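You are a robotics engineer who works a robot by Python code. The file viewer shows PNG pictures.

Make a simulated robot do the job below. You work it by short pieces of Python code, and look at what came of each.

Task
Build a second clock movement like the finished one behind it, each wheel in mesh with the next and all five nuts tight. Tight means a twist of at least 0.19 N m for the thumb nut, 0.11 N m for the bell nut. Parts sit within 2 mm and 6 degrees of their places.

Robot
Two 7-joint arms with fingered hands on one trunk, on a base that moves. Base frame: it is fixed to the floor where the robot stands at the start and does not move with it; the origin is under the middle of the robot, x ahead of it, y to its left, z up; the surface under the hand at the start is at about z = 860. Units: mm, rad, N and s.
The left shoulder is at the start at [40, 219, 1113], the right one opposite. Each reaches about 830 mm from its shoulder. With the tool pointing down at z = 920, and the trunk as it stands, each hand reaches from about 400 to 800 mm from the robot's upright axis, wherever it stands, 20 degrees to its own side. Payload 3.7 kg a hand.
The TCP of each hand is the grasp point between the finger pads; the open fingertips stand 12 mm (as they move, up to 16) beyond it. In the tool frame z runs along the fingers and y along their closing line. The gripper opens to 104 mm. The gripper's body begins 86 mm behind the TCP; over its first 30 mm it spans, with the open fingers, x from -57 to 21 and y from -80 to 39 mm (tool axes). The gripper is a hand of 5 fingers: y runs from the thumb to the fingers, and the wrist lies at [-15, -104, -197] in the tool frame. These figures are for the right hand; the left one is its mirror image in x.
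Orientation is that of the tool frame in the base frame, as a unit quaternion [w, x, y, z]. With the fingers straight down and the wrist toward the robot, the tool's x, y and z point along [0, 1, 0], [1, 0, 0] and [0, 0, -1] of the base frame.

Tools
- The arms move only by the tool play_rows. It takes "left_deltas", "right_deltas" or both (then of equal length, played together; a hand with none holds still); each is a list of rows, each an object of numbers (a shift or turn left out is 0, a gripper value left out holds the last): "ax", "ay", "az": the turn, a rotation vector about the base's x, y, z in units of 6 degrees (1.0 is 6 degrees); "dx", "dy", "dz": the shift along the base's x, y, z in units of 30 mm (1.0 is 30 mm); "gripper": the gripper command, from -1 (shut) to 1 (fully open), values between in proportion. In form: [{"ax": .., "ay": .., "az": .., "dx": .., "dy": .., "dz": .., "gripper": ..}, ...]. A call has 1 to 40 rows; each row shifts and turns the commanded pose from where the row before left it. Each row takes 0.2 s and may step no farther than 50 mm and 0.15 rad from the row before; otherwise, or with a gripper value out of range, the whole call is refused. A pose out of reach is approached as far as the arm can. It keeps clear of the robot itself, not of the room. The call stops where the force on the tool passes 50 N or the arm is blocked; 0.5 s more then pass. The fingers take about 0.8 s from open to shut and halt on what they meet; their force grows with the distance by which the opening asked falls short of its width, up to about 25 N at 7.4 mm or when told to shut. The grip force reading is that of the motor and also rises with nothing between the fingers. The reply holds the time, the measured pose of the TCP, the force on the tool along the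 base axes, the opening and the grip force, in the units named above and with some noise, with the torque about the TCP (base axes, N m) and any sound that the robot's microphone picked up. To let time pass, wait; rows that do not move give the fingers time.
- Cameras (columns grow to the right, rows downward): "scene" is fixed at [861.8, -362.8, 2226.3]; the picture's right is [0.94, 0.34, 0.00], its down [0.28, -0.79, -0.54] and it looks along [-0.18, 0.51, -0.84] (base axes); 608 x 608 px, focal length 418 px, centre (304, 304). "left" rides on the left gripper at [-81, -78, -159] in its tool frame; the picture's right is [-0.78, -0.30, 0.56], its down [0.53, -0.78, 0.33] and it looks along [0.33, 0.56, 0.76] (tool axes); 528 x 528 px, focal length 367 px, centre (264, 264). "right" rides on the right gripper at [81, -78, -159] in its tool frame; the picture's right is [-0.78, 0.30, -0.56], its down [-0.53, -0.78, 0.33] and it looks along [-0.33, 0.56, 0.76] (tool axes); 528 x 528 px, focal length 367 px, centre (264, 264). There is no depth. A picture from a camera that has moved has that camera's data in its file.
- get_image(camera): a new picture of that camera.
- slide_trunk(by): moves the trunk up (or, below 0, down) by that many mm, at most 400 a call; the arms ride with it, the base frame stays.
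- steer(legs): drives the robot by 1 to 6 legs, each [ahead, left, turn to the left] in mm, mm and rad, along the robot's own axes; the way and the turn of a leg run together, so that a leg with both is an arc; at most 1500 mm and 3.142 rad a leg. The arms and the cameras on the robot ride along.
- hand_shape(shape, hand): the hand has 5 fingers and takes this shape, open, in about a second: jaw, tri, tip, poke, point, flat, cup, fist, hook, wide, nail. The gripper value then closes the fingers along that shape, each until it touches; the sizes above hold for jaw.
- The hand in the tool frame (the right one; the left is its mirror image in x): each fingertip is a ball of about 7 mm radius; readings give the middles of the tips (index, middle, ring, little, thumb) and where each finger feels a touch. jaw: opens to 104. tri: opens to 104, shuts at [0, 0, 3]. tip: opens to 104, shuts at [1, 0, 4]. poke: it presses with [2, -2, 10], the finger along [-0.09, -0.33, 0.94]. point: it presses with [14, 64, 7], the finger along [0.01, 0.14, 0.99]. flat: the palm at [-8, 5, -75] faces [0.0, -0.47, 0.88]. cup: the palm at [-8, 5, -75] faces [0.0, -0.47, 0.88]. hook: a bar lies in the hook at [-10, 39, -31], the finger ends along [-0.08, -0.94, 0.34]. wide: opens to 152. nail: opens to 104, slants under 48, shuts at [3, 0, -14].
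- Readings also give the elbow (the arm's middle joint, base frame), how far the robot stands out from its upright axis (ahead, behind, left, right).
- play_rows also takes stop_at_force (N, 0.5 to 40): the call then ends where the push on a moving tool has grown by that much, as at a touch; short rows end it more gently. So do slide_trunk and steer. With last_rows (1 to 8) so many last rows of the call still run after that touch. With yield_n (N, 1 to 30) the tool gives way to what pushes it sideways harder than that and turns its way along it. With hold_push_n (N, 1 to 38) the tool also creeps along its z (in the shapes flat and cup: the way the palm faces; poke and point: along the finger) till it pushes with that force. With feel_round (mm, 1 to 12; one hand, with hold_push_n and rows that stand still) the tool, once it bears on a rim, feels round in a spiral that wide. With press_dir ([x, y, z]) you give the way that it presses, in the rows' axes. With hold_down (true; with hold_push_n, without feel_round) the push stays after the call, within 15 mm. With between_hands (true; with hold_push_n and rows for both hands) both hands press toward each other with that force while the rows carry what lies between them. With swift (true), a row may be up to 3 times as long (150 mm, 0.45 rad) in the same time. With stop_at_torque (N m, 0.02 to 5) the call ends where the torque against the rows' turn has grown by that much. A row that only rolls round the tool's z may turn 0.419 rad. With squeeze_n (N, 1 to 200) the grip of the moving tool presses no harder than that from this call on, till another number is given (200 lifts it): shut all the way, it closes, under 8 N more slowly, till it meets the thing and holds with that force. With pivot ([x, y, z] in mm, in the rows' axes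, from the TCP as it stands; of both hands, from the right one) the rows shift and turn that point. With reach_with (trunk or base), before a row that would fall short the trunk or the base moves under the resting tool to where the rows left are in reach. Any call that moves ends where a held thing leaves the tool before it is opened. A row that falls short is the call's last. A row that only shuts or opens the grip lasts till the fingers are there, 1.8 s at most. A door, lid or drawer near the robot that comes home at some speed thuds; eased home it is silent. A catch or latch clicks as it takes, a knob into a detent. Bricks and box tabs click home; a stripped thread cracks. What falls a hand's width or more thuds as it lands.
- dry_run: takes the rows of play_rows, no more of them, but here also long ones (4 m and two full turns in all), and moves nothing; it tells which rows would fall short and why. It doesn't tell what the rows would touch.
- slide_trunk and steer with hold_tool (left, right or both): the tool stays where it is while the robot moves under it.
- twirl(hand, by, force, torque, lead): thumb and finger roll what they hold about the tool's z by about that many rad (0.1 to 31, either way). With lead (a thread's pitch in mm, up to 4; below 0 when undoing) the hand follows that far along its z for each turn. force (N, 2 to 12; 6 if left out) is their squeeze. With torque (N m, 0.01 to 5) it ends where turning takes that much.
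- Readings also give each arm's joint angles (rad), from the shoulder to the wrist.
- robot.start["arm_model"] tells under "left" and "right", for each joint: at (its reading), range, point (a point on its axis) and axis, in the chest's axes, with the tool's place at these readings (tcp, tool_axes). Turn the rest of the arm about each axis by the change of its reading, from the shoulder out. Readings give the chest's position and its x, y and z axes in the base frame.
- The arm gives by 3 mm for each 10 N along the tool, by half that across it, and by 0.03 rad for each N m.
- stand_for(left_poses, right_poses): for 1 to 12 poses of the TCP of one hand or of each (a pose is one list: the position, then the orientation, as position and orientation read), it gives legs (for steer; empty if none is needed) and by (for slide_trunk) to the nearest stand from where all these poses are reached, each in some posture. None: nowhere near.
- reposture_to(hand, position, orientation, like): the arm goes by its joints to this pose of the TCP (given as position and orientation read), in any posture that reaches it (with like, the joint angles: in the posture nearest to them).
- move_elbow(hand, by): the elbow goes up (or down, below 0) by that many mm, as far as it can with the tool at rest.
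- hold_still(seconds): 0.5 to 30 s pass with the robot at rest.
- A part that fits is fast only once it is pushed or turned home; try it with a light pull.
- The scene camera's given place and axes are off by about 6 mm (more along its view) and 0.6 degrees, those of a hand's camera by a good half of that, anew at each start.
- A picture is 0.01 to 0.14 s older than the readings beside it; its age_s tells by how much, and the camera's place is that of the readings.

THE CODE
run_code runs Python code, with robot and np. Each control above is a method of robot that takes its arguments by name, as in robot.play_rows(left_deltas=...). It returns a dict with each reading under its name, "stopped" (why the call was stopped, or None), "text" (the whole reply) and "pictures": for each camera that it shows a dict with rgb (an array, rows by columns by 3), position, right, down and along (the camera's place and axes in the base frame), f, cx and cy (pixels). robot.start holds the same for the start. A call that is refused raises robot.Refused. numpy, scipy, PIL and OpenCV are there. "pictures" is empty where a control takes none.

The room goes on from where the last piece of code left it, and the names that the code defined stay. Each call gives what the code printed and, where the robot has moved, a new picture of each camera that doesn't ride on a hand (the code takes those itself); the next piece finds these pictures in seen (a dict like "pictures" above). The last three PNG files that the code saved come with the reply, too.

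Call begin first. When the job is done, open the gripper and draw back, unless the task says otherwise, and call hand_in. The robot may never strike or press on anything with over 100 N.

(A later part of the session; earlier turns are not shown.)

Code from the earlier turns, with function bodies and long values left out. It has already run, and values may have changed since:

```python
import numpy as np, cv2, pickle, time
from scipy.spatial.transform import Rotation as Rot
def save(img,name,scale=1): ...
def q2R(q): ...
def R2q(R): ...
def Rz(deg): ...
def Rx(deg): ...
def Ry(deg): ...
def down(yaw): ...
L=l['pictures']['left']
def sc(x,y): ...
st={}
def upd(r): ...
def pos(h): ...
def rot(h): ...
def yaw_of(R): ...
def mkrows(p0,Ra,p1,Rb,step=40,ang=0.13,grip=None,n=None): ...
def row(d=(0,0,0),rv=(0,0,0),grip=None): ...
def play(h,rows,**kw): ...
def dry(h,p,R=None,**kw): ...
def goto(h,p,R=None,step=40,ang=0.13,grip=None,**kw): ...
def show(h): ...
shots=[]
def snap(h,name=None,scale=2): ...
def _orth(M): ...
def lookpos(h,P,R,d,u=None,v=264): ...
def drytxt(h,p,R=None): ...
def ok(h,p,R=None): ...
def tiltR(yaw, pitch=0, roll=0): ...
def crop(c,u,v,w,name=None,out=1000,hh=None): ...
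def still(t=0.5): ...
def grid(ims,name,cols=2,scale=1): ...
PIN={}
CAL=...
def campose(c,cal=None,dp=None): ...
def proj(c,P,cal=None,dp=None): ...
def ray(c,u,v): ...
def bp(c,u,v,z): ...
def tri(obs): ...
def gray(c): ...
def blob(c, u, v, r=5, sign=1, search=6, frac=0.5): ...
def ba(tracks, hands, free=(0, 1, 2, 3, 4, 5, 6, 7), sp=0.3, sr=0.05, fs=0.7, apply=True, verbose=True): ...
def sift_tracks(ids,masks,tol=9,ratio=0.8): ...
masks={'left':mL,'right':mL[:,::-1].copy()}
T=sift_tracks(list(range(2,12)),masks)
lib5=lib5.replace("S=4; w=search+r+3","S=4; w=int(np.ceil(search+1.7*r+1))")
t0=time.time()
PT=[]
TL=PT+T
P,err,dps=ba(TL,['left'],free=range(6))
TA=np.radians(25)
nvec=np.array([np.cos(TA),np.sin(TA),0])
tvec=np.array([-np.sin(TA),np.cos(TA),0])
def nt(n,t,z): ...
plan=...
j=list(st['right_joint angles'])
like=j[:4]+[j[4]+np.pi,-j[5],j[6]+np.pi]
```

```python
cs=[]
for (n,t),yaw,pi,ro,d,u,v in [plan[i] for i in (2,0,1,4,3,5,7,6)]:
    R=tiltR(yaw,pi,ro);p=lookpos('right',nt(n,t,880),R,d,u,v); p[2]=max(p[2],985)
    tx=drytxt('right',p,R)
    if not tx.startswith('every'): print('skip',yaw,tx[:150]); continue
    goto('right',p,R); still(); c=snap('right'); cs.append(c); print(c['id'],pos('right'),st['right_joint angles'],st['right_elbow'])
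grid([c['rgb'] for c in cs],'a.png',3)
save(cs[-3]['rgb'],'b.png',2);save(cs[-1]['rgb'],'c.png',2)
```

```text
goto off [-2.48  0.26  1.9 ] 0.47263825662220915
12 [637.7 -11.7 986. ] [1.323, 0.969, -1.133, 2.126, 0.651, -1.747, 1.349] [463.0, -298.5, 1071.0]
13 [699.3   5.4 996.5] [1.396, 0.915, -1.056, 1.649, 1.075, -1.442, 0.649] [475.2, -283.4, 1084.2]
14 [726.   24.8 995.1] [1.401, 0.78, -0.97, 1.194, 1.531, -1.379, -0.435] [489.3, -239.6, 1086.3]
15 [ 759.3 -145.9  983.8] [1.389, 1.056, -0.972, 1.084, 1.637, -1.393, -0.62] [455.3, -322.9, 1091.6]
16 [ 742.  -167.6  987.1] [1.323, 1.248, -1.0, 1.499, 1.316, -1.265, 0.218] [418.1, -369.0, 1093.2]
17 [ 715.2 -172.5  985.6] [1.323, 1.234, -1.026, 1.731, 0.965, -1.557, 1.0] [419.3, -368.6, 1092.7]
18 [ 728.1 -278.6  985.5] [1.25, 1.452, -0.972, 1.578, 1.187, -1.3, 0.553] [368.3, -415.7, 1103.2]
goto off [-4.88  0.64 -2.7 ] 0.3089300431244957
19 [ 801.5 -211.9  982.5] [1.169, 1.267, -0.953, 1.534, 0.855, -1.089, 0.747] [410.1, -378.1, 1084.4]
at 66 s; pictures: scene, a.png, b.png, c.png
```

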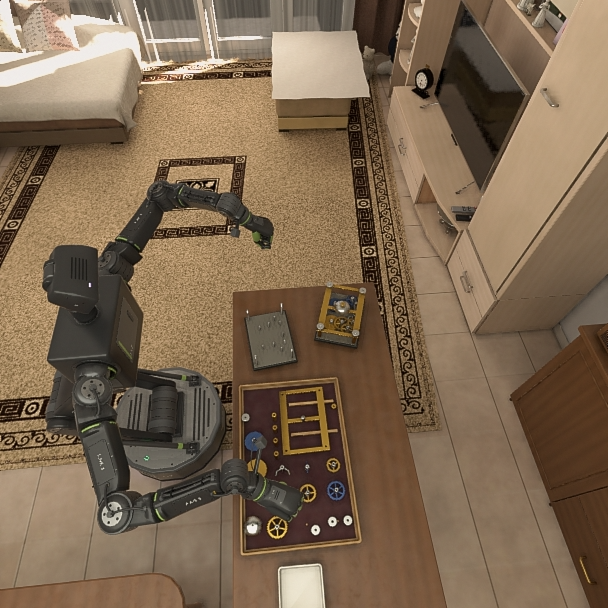

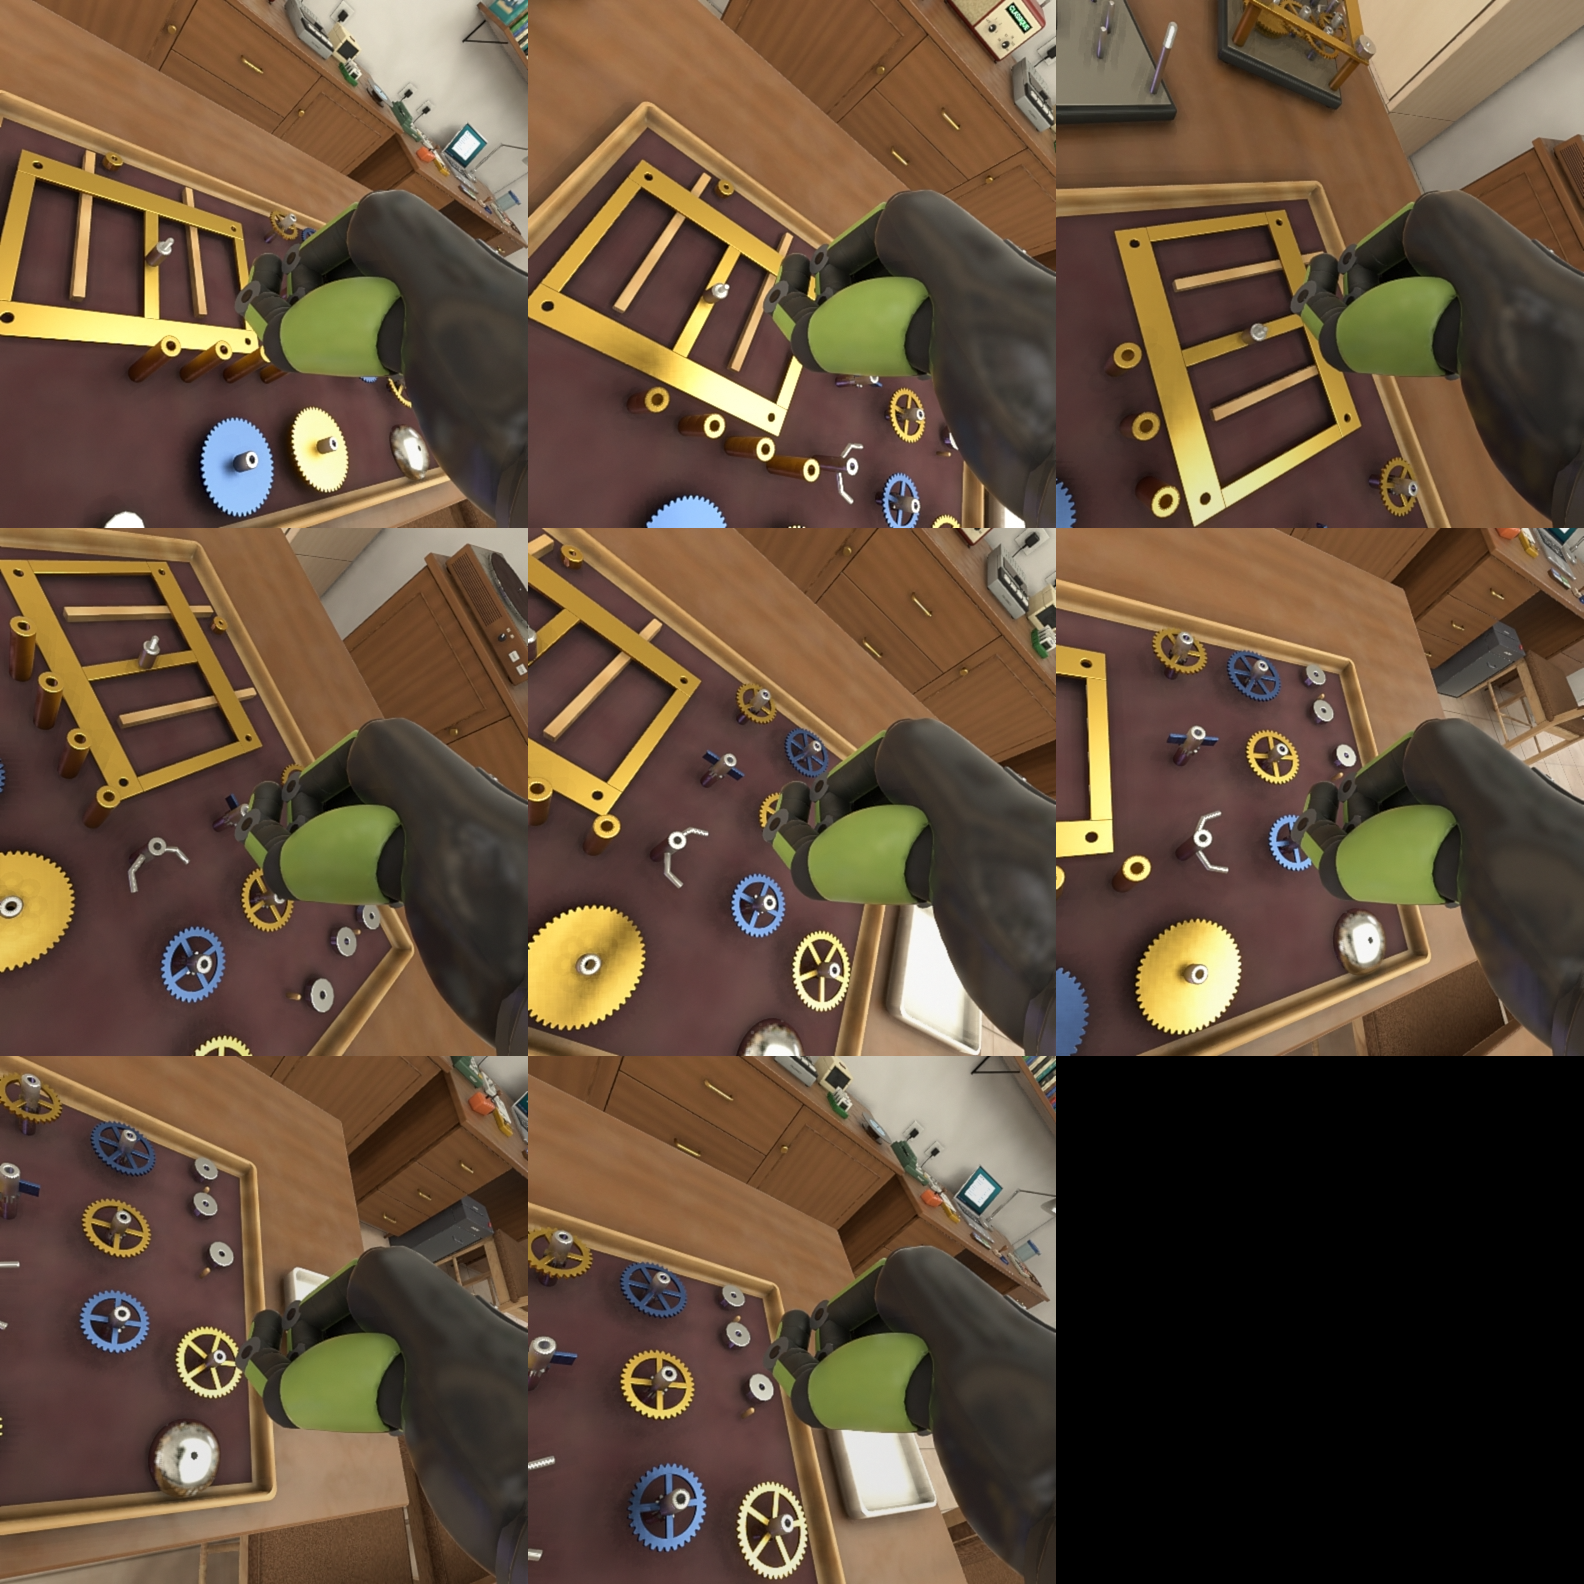

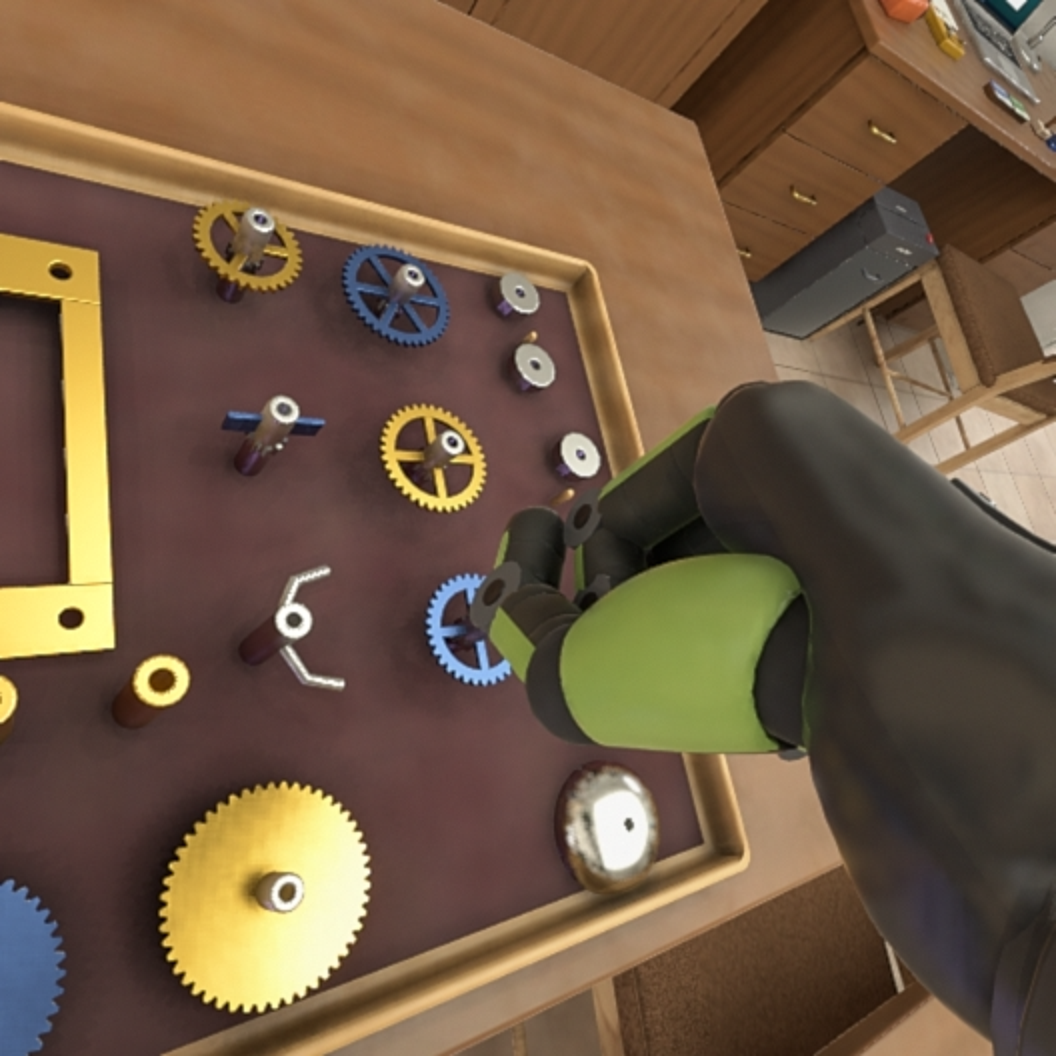

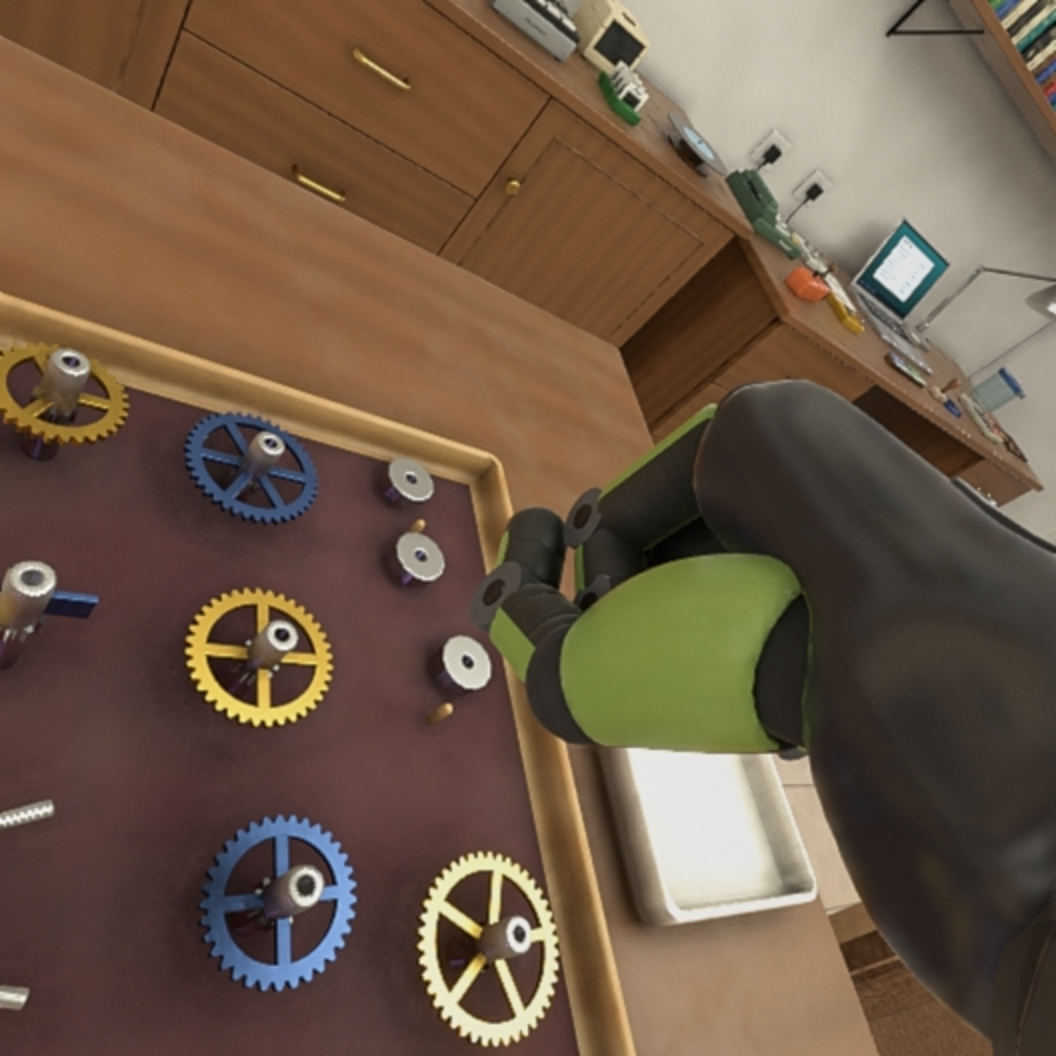

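```python
mR=np.full((528,528),255,np.uint8); cv2.fillPoly(mR,[np.array([(528,250),(400,178),(345,188),(240,250),(225,310),(275,385),(400,390),(440,490),(500,528),(528,528)])],0); masks['right']=mR
TR=sift_tracks(list(range(12,20)),masks); print(len(TR))
P,err,dps=ba(TR,['right'],free=range(6))
def G(i,x,y):
    k=i-12; return (shots[i],x-528*(k%3),y-528*(k//3))
obs=dict(
Y1=[G(12,333,444),G(15,11,906),G(16,591,965),G(17,1198,974)],
B1=[G(12,251,460)],
Y2=[G(16,835,970),G(18,220,1357),G(19,788,1524)],
Y3=[G(13,918,416),G(17,1282,749),G(18,124,1218),G(19,670,1374)],
Y4=[G(14,1413,489),G(16,765,694),G(17,1186,638),G(18,33,1081),G(19,564,1238)],
A=[G(13,852,467),G(15,157,846),G(16,677,841),G(17,1203,838)],
F=[G(16,730,761),G(17,1198,733),G(18,10,1171),G(19,545,1346)],
B2=[G(16,817,746),G(17,1263,666),G(18,131,1138),G(19,663,1278)],
B3=[G(13,915,506),G(15,204,965),G(16,769,902),G(18,123,1313),G(19,681,1499)],
S1=[G(12,171,346),G(13,657,399),G(14,1128,356),G(15,20,625)],
S2=[G(12,223,350),G(13,714,426),G(14,1146,425),G(15,48,682)],
S3=[G(13,764,449),G(14,1165,501),G(15,77,739),G(16,538,789)],
S4=[G(13,811,470),G(15,109,797),G(16,607,827),G(17,1137,868)],
N1=[G(15,323,995),G(17,1347,756),G(18,222,1254),G(19,761,1387)],
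N2=[G(15,347,942),G(17,1324,711),G(18,207,1204),G(19,739,1334)],
N3=[G(15,372,916),G(17,1316,675),G(18,207,1168),G(19,734,1296)],
BN=[G(12,116,159),G(13,727,187),G(15,220,624),G(16,572,552)],
BELL=[G(17,1371,940),G(18,194,1455)],
H1=[G(12,7,317),G(13,547,306),G(14,1135,244),G(15,20,573)],
H2=[G(12,37,165),G(13,649,177),G(14,1278,222),G(15,162,572)],
H3=[G(12,234,229),G(14,1347,417),G(15,246,738),G(16,684,681),G(17,1086,663)],
H4=[G(12,248,341),G(13,771,417),G(14,1205,498),G(15,123,782),G(16,598,795),G(17,1091,837)],
STUD=[G(12,169,241),G(13,725,287),G(15,154,639)])
PART={}
for k,o in obs.items():
    if len(o)>1:
        P,res=tri(o); PART[k]=P; print(k,P,np.abs(res).max())
PART['B1']=bp(*obs['B1'][0],PART['Y1'][2]); print(PART['B1'])
```

```text
608
right [-4.714, 2.539, 1.782, -0.107, -0.187, -0.017, 0.0, 0.0, 0.0, 0.0, 0.0] sd [0.791, 0.697, 1.022, 0.083, 0.087, 0.069]
median err 0.23197585150546746 n 608 dp rms [0.467, 0.319, 0.331, 0.043, 0.052, 0.049]
Y1 [ 652.37 -153.84  889.7 ] 1.9
Y2 [ 769.39 -277.38  897.77] 1.4
Y3 [ 823.25 -165.42  900.8 ] 2.1
Y4 [870.68 -65.36 908.04] 1.8
A [ 727.41 -125.41  909.44] 0.7
F [798.53 -99.02 907.28] 1.5
B2 [ 902.79 -129.36  893.52] 2.2
B3 [ 756.67 -200.79  903.14] 1.2
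S1 [645.53  12.81 914.38] 2.2
S2 [662.19 -23.09 913.68] 1.3
S3 [679.59 -59.14 913.32] 2.6
S4 [697.46 -95.56 913.6 ] 0.5
N1 [ 874.92 -246.29  873.33] 1.5
N2 [ 915.93 -210.74  871.86] 0.9
N3 [ 955.31 -192.01  873.13] 1.3
BN [815.54 118.03 874.95] 2.4
BELL [ 701.99 -296.36  877.56] 1.1
H1 [639.41 101.49 866.4 ] 2.6
H2 [752.76 154.25 875.36] 2.3
H3 [830.17 -14.38 876.13] 2.5
H4 [717.32 -66.74 866.74] 2.4
STUD [733.04  43.19 904.18] 1.2
[612.19 -76.97 889.7 ]
at 66 s; pictures: none, as the robot has not moved
```

```python
def H(i,x,y): return (shots[i],x/2,y/2)
mo=dict(Y1=[H(2,912,563),H(4,697,743),H(5,671,934)],
Y2=[H(2,880,474),H(3,884,481),H(4,737,644),H(5,714,820)],
Y3=[H(2,926,400),H(3,913,404),H(4,820,596),H(5,808,779)],
Y4=[H(2,849,385),H(3,831,413),H(4,769,539),H(5,750,709)],
A=[H(4,711,524),H(5,680,692)],
F=[H(2,679,446),H(3,668,514),H(4,628,509),H(5,570,653)],
B3=[H(2,642,493),H(3,636,571)],
B2=[H(2,695,531),H(3,693,593)],
B1=[H(2,722,603),H(4,564,670),H(5,481,826)],
nutNL=[H(2,591,680),H(3,566,735),H(5,293,788)],
nutFR=[H(2,989,271),H(3,937,271),H(4,926,494),H(5,942,693)],
nutFL=[H(2,573,434),H(4,562,446)],
bn=[H(2,758,463),H(3,726,437),H(5,578,692)],
cNL=[H(2,636,729),H(3,652,873),H(5,322,896)])
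MOD={}
for k,o in mo.items():
    P,res=tri(o); MOD[k]=P; print(k,P,np.abs(res).max())
def G2(i,x,y):
    k=i-6; return (shots[i],x-528*(k%3),y-528*(k//3))
bo=dict(pFRtop=[G2(7,962,131),G2(8,1500,135),H(9,631,333),G2(11,1390,754)],
pFRbot=[G2(7,995,196),G2(8,1517,191),H(9,703,420),G2(11,1399,789)],
pFLtop=[G2(6,246,243),H(9,497,897)],
pNLtop=[G2(6,223,425),G2(7,814,454),G2(8,1354,523)],
Y1bot=[H(9,937,563),G2(7,1027,313),G2(11,1520,880),G2(10,948,783)],
Y3bot=[H(9,759,493),G2(7,987,242),G2(10,861,806)],
cFR=[H(9,682,396),G2(8,1523,174),G2(7,1001,186),G2(11,1383,775)],
cFL=[H(9,578,903),G2(6,278,261)],
cNL=[G2(6,268,436),G2(7,877,520)])
for k,o in bo.items():
    P,res=tri(o); print(k,P,np.abs(res).max())
grid([crop(shots[9],335,190,40,out=520),crop(shots[7],310,470,50,out=520),crop(shots[7],445,165,45,out=520),crop(shots[19],210,310,60,out=520),crop(shots[17],130,250,70,out=520),crop(shots[12],160,240,40,out=520)],'a.png',3)
```

```text
Y1 [711.9  413.84 910.13] 1.6
Y2 [749.34 419.58 918.88] 1.5
Y3 [776.75 398.9  924.73] 1.8
Y4 [787.52 426.3  931.81] 1.7
A [784.79 455.86 929.99] 2.1
F [776.38 504.58 931.46] 1.3
B3 [756.47 525.58 925.98] 0.9
B2 [734.64 501.25 919.94] 0.5
B1 [701.58 492.98 911.97] 0.9
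nutNL [660.9  537.34 951.08] 0.6
nutFR [809.98 370.21 952.11] 2.5
nutFL [786.84 554.87 949.29] 1.8
bn [734.07 452.69 979.78] 1.4
cNL [647.75 551.39 878.22] 0.9
pFRtop [623.37 237.91 952.53] 1.8
pFRbot [622.82 237.96 885.68] 1.7
pFLtop [524.38 397.82 947.3 ] 2.1
pNLtop [417.38 327.19 951.63] 2.0
Y1bot [514.99 234.48 886.33] 1.8
Y3bot [580.23 248.79 885.85] 2.3
cFR [645.06 233.58 874.25] 2.4
cFL [525.8  406.96 888.62] 0.3
cNL [402.29 332.53 878.43] 2.9
at 66 s; pictures: a.png
```

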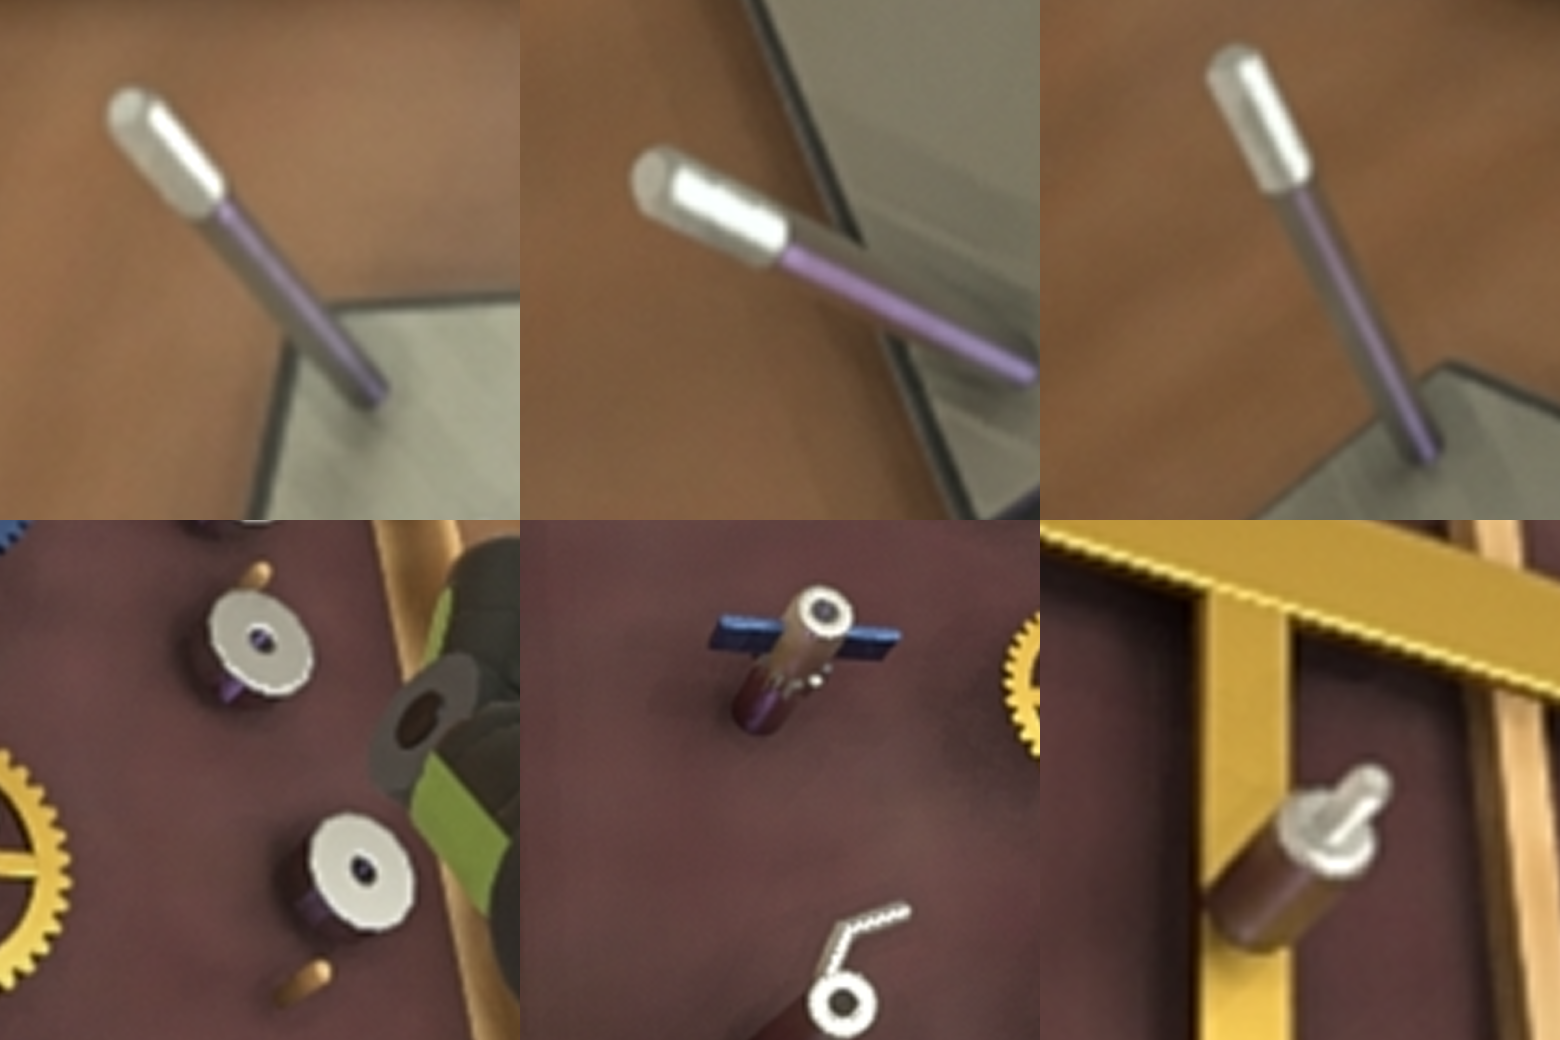

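```python
goto('right',nt(560,-330,1040),down(25))
goto('right',nt(560,-100,1040),down(25))
ims=[]
for sh in ['tip','tri','nail']:
    upd(robot.hand_shape(shape=sh,hand='right'))
    for g in [1,0,-0.5,-0.8,-1]:
        play('right',[row(grip=g)]); 
        print(sh,g,st['right_finger_gap'],st['right_finger_force'],st['right_fingertips'])
        if g in(-0.5,-0.8): ims.append(snap('right')['rgb'])
grid([ims[i] for i in (0,2,4,1,3,5)],'a.png',3)
```

```text
goto off [ 1.6  -2.68  1.5 ] 0.37379667557128654
tip 1 94.8 0.1 [[0.4, 54.5, 3.7], [-9.2, -4.5, -47.2], [-25.1, -6.6, -55.9], [-37.2, -7.6, -61.9], [0.1, -58.8, 2.4]]
tip 0 50.5 0.1 [[-0.6, 32.2, 3.9], [-9.2, -4.5, -47.2], [-25.0, -7.5, -54.8], [-35.5, -7.7, -61.7], [-0.8, -34.3, 2.8]]
tip -0.5 20.0 0.1 [[-0.3, 19.6, 3.8], [-9.2, -4.5, -47.2], [-25.1, -7.3, -56.4], [-36.9, -8.4, -61.9], [0.3, -19.8, 3.6]]
tip -0.8 9.0 0.0 [[1.3, 9.3, 3.9], [-9.2, -4.5, -47.2], [-25.1, -6.9, -54.9], [-35.7, -8.3, -61.4], [-0.6, -11.5, 3.8]]
tip -1 0.0 25.0 [[3.0, 2.1, 4.9], [-9.1, -2.1, -48.8], [-25.2, -7.1, -57.5], [-36.1, -7.9, -63.6], [-1.3, -6.1, 2.7]]
tri 1 98.4 0.1 [[7.4, 58.0, 2.8], [-8.5, 59.7, 3.5], [-24.9, -6.7, -55.0], [-37.0, -7.7, -62.1], [0.2, -59.0, 1.8]]
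tri 0 51.1 0.1 [[9.2, 32.5, 3.2], [-9.2, 32.7, 3.9], [-24.9, -6.7, -55.0], [-35.4, -8.3, -61.9], [0.0, -33.4, 3.4]]
tri -0.5 24.4 0.1 [[8.8, 18.3, 4.7], [-8.9, 18.5, 3.7], [-25.0, -6.6, -56.0], [-35.4, -8.3, -61.9], [0.3, -19.8, 2.9]]
tri -0.8 8.0 0.1 [[7.5, 7.9, 3.0], [-9.6, 8.4, 2.3], [-24.6, -7.4, -57.5], [-36.2, -8.1, -64.1], [1.2, -4.7, 1.3]]
tri -1 0.0 24.6 [[8.9, 4.4, 2.7], [-10.1, 3.4, 2.1], [-24.6, -7.3, -57.8], [-35.8, -7.9, -63.6], [-0.1, -0.6, 0.6]]
nail 1 96.9 0.1 [[-0.5, 57.8, 2.6], [-9.3, -4.2, -47.1], [-25.0, -6.6, -56.1], [-36.1, -7.8, -61.5], [0.2, -58.2, 1.1]]
nail 0 53.4 0.0 [[1.7, 25.4, -10.4], [-8.6, -4.0, -49.9], [-24.1, -5.9, -58.7], [-36.0, -8.1, -64.7], [1.1, -25.9, -12.6]]
nail -0.5 25.6 0.0 [[1.4, 18.9, -14.0], [-9.3, -3.6, -47.2], [-25.5, -7.5, -55.7], [-35.8, -8.0, -62.2], [2.0, -21.3, -15.1]]
nail -0.8 11.3 0.1 [[3.2, 12.8, -14.0], [-9.3, -3.6, -47.2], [-25.5, -7.5, -55.7], [-36.9, -8.2, -60.4], [2.1, -13.6, -14.4]]
nail -1 0.1 24.9 [[4.0, 3.6, -13.9], [-8.9, -3.6, -47.5], [-25.5, -7.5, -55.7], [-35.6, -7.9, -61.4], [3.0, -6.4, -15.0]]
at 90 s; pictures: scene, a.png
```

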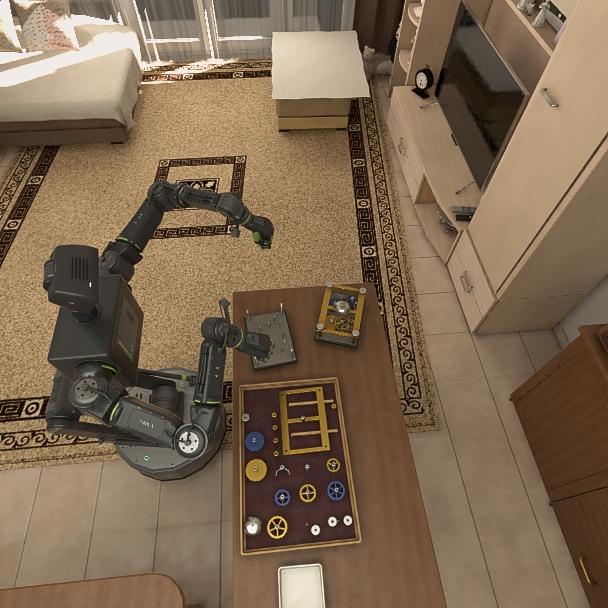

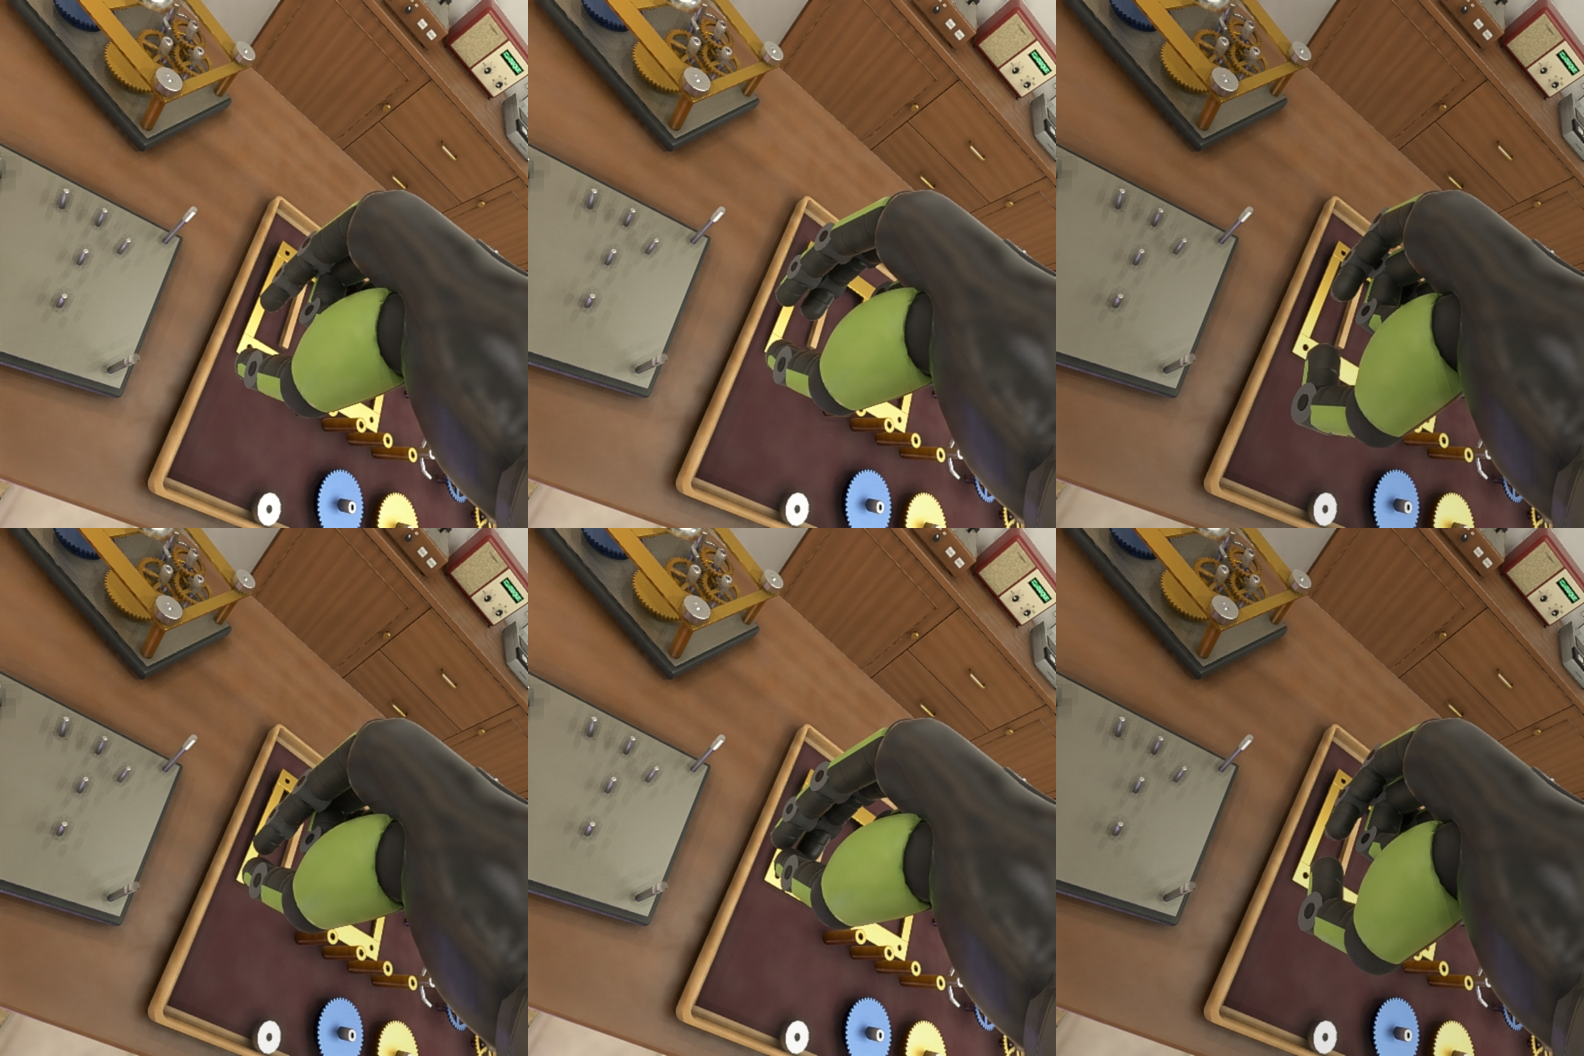

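```python
L0=dict(L); L0['hand']='left'
for k in PIN:
    u,v=proj(L0,PIN[k]); b=blob(L0,u,v,r=2.2,search=9); print(k,b-[u,v],bp(L0,*b,911)-PIN[k])
upd(robot.hand_shape(shape='tip',hand='right')); play('right',[row(grip=-0.6)])
tgt=np.array([560,230,1010.]); Rt=down(45)
goto('right',tgt,Rt)
for i in range(5):
    still(); e=tgt-pos('right'); er=Rot.from_matrix(Rt@rot('right').T).as_rotvec(); print(e,np.degrees(er),st['chest position'],st['robot x, y, heading'])
    play('right',[row(e,er)])
for i in range(6):
    still(); print(pos('right'),st['right_orientation'],st['right_mean force'],st['right_ft_torque'])
```

```text
Y1 [-0.07 -0.47] [ 0.51 -0.13 -0.3 ]
Y2 [-0.15 -0.42] [ 0.49 -0.06 -0.07]
Y3 [-0.39 -0.32] [0.54 0.19 0.01]
Y4 [-0.29 -0.17] [ 0.35  0.2  -0.  ]
A [-0.49 -0.17] [0.39 0.39 0.15]
F [-0.53 -0.02] [ 0.49  0.84 -0.64]
B3 [-0.56 -0.07] [ 0.39  0.72 -0.31]
B2 [-0.41 -0.31] [ 0.48  0.33 -0.12]
B1 [-0.32 -0.45] [ 0.48  0.11 -0.02]
[-0.3 -2.2  0.1] [0.19 0.17 0.43] [58.1, 15.7, 1119.2] [51.0, 25.3, 0.448]
[-0.8 -1.4  0.3] [0.09 0.21 0.03] [58.1, 15.7, 1119.2] [51.0, 25.3, 0.448]
[1.4 1.4 0.6] [-0.18 -0.42 -0.08] [58.1, 15.7, 1119.2] [51.0, 25.3, 0.448]
[-1.9  1.  -0.2] [-0.06  0.15  0.03] [58.1, 15.7, 1119.2] [51.0, 25.3, 0.448]
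[ 1.5 -1.6 -1.8] [-0.06  0.15  0.03] [58.1, 15.7, 1119.2] [51.0, 25.3, 0.448]
[ 561.7  228.3 1009.7] [-0.003, 0.383, 0.924, -0.002] [-0.02, 0.45, 0.25] [-0.04, 0.0, 0.0]
[ 561.7  228.4 1009.8] [-0.003, 0.382, 0.924, -0.002] [0.06, -0.12, -0.09] [-0.01, 0.01, 0.02]
[ 561.6  228.4 1009.8] [-0.003, 0.382, 0.924, -0.002] [0.19, -0.14, 0.08] [0.02, -0.02, 0.01]
[ 561.6  228.4 1009.8] [-0.003, 0.382, 0.924, -0.002] [0.05, 0.1, 0.07] [0.03, 0.01, -0.02]
[ 561.6  228.4 1009.8] [-0.003, 0.382, 0.924, -0.002] [0.02, -0.01, -0.6] [0.01, -0.01, -0.03]
[ 561.6  228.4 1009.8] [-0.003, 0.382, 0.924, -0.002] [-0.17, 0.06, 0.18] [0.01, 0.01, -0.02]
at 102 s; pictures: scene
```

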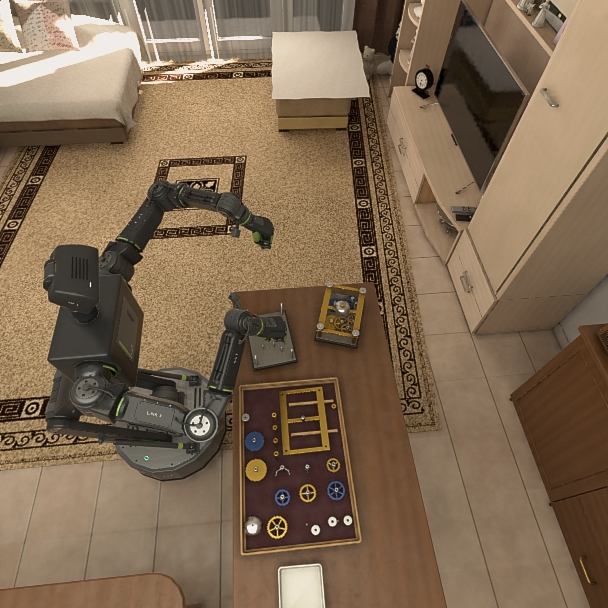

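```python
def step(d,n=1,extra=0,**kw):
    p=pos('right'); t=st['time']
    play('right',[row(np.array(d)/n)]*n+[row()]*extra,**kw); a=pos('right')-p; t1=st['time']; still(); b=pos('right')-p
    print(d,n,extra,'->',a,b,'dt %.1f'%(t1-t))
for i in range(4): step([0,0,0])
for i in range(4): step([0.5,0,0])
for i in range(4): step([-0.5,0,0])
for i in range(3): step([0,1,0],extra=3)
for i in range(3): step([0,-1,0],extra=3)
for i in range(3): step([0,0,-2],n=4)
for i in range(2): step([0,0,3],n=3,stop_at_force=3)
```

```text
[0, 0, 0] 1 0 -> [0. 0. 0.] [0. 0. 0.] dt 0.2
[0, 0, 0] 1 0 -> [0. 0. 0.] [0. 0. 0.] dt 0.3
[0, 0, 0] 1 0 -> [0. 0. 0.] [0. 0. 0.] dt 0.3
[0, 0, 0] 1 0 -> [0. 0. 0.] [0. 0. 0.] dt 0.3
[0.5, 0, 0] 1 0 -> [0.1 0.  0. ] [ 0.3 -0.1 -0.2] dt 0.4
[0.5, 0, 0] 1 0 -> [-0.9  2.5 -0.3] [-0.9  2.5 -0.3] dt 0.6
[0.5, 0, 0] 1 0 -> [0.  0.1 0. ] [ 0.3 -0.1 -0.2] dt 0.4
[0.5, 0, 0] 1 0 -> [ 2.5 -0.7  0.6] [ 2.6 -0.7  0.7] dt 0.9
[-0.5, 0, 0] 1 0 -> [ 0.  -0.1  0. ] [ 0.  -0.1  0. ] dt 0.2
[-0.5, 0, 0] 1 0 -> [-1.9  0.2 -0.6] [-1.9  0.2 -0.7] dt 0.7
[-0.5, 0, 0] 1 0 -> [-0.2 -0.5 -0.7] [-0.2 -0.4 -0.6] dt 0.4
[-0.5, 0, 0] 1 0 -> [ 0.2 -0.7  0.6] [ 0.2 -0.7  0.5] dt 0.5
[0, 1, 0] 1 3 -> [-0.2  1.9  0.8] [-0.2  1.9  0.8] dt 0.9
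[0, 1, 0] 1 3 -> [ 0.2  1.  -0.4] [ 0.2  1.  -0.4] dt 0.9
[0, 1, 0] 1 3 -> [0.5 0.1 0.9] [0.5 0.  0.9] dt 0.9
[0, -1, 0] 1 3 -> [0.1 0.  0. ] [0. 0. 0.] dt 0.9
[0, -1, 0] 1 3 -> [-0.1 -0.2 -1.2] [-0.1 -0.2 -1.1] dt 0.9
[0, -1, 0] 1 3 -> [-1.6 -1.   0. ] [-1.5 -1.   0. ] dt 0.9
[0, 0, -2] 4 0 -> [-0.3 -0.6 -2.4] [-0.3 -0.6 -2.4] dt 1.2
[0, 0, -2] 4 0 -> [-0.9  0.1 -0.9] [-0.9  0.1 -0.9] dt 0.8
[0, 0, -2] 4 0 -> [ 0.8 -0.2 -3.8] [ 0.8 -0.2 -3.8] dt 1.0
[0, 0, 3] 3 0 -> [ 0.  -0.7  4.2] [ 0.  -0.8  4.2] dt 1.1
[0, 0, 3] 3 0 -> [ 0.2 -0.4  1.4] [ 0.3 -0.4  1.6] dt 0.9
at 130 s; pictures: scene
```

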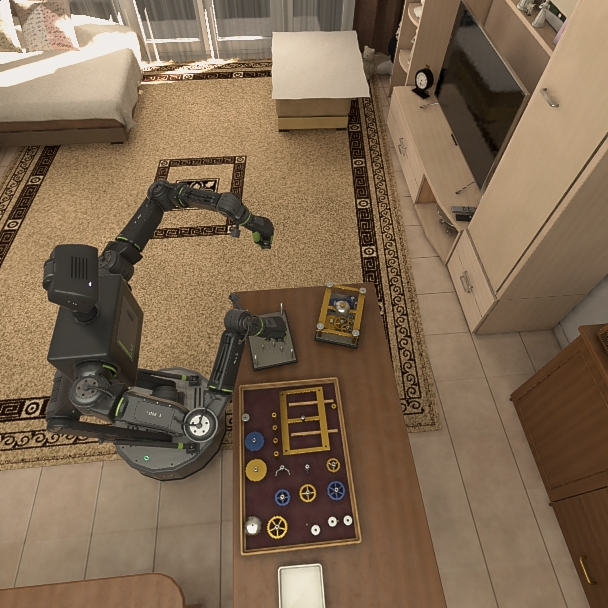

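```python
p0=pos('right'); j0=np.array(st['right_joint angles'])
for i in range(16):
    play('right',[row([0.4,0,0]),row(),row()]); print(i,pos('right')-p0-[0.4*(i+1),0,0],np.round((np.array(st['right_joint angles'])-j0)*1000).astype(int))
for i in range(16):
    play('right',[row([-0.4,0,0]),row(),row()]); print(i,pos('right')-p0-[0.4*(15-i),0,0],np.round((np.array(st['right_joint angles'])-j0)*1000).astype(int))
```

```text
0 [-0.4 -0.1 -0.1] [0 0 0 0 0 0 2]
1 [-0.8 -0.1 -0.1] [0 0 0 0 0 0 2]
2 [-1.   2.2  2.7] [ 2 -3  2 -9  0  0 -4]
3 [1.2 0.9 0.3] [  2  -2   2 -10   1   2  -7]
4 [0.5 1.1 0.2] [  2  -2   2 -10   1   2  -7]
5 [ 1.2 -0.5 -0.2] [ 2  2  2 -9  1  3 -9]
6 [ 0.9 -0.5 -0.3] [ 2  2  2 -9  1  3 -9]
7 [ 0.5 -0.5 -0.2] [ 2  2  2 -9  1  3 -9]
8 [-0.3  0.8  2. ] [  3   0   4 -16   3   3 -12]
9 [-0.8  0.8  2. ] [  3   0   4 -16   3   3 -12]
10 [-1.2  0.8  2. ] [  3   0   4 -16   3   3 -12]
11 [-1.2  0.7  1.9] [  2   0   4 -16   3   3 -14]
12 [0.1 0.  1.6] [  2   2   4 -17   3   5 -14]
13 [0.9 1.1 2.2] [  2  -2   4 -24   1   7 -18]
14 [0.3 1.2 2.3] [  2  -2   4 -23   1   7 -18]
15 [0.  1.1 2.3] [  2  -2   4 -23   1   7 -18]
0 [0.4 1.1 2.3] [  2  -2   4 -23   1   7 -18]
1 [-1.1  2.5  0.7] [  2  -5   2 -26   1   9 -18]
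2 [-0.7  1.2  1.2] [  2  -3   2 -21   0   7 -16]
3 [-0.1  1.1  1.1] [  2  -3   2 -23   0   7 -16]
4 [0.6 1.7 1.3] [  2  -2   4 -17   0   5 -14]
5 [1.1 1.  2.3] [  2  -2   4 -19   1   5 -14]
6 [-0.1 -0.1  1.2] [  2  -2   4 -14   1   2 -11]
7 [-1.3  0.9  1.7] [  2  -2   4 -12   0   2  -9]
8 [-1.   1.   1.8] [  2  -3   4 -12   0   2  -9]
9 [-0.4  0.9  1.1] [ 2 -2  4 -9  0  0 -5]
10 [-0.5  2.   0.8] [  2  -3   4 -10   0   0  -5]
11 [0.3 0.8 0.7] [ 0 -2  4 -7  0  0 -4]
12 [0.8 0.8 0.7] [ 0 -2  4 -7  0  0 -4]
13 [-0.6  2.   2.1] [ 2 -3  4 -7  0 -4 -2]
14 [-0.7  0.8  1.9] [ 2 -3  4 -2  0 -5  0]
15 [-0.2  0.7  1.8] [ 2 -3  4 -2  0 -5  0]
at 152 s; pictures: scene
```

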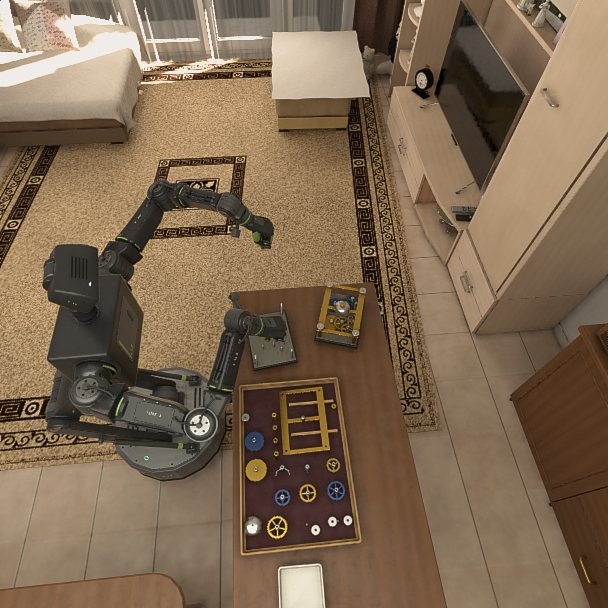

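```python
cs=[]
Bc=np.array([535,290,900.])
for yaw,pi,ro,d,u,v in [(45,0,0,250,140,300),(85,0,0,250,140,300),(65,20,0,250,140,300),(25,15,0,250,130,300),(25,0,15,260,130,380),(60,-10,15,260,150,400),(0,0,0,250,130,300),(100,10,10,250,130,300)]:
    R=tiltR(yaw,pi,ro);p=lookpos('right',Bc,R,d,u,v); p[2]=max(p[2],995)
    tx=drytxt('right',p,R)
    if not tx.startswith('every'): print('skip',yaw,tx[:150]); continue
    goto('right',p,R); still(); c=snap('right'); cs.append(c); print(c['id'],pos('right'),st['right_joint angles'],st['right_elbow'])
grid([c['rgb'] for c in cs],'a.png',3)
print(bp(shots[6],160,452,860)@np.array([nvec,tvec]).T)
```

```text
26 [565.4 245.1 994.1] [1.44, 0.337, -1.155, 1.583, 0.962, -1.506, 0.778] [498.2, -103.1, 1084.0]
27 [585.2 273.3 994.9] [1.426, 0.262, -1.045, 1.201, 1.363, -1.333, -0.19] [491.2, -78.3, 1082.4]
28 [564.7 235.7 993.9] [1.222, 0.567, -1.019, 1.833, 0.93, -1.084, 0.471] [486.8, -182.1, 1028.6]
29 [535.3 226.8 995.9] [1.292, 0.302, -1.117, 1.923, 0.482, -1.817, 1.201] [488.0, -93.5, 1039.5]
30 [583.8 254.5 995.4] [1.26, 0.291, -0.916, 1.571, 0.77, -1.573, 1.051] [485.8, -94.1, 1035.2]
31 [588.5 319.3 994.7] [1.461, -0.01, -0.867, 0.773, 1.168, -1.463, 0.113] [462.6, -0.4, 1097.2]
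goto off [ 3.   -0.07 -1.2 ] 0.18108431260708424
32 [529.1 232.7 993.8] [1.574, 0.176, -1.354, 1.593, 0.92, -1.929, 1.669] [482.7, -52.4, 1125.0]
33 [604.5 281.2 995.5] [1.491, 0.183, -1.045, 0.752, 1.805, -1.354, -0.712] [485.6, -55.2, 1094.4]
[454.26 262.25]
at 170 s; pictures: scene, a.png
```

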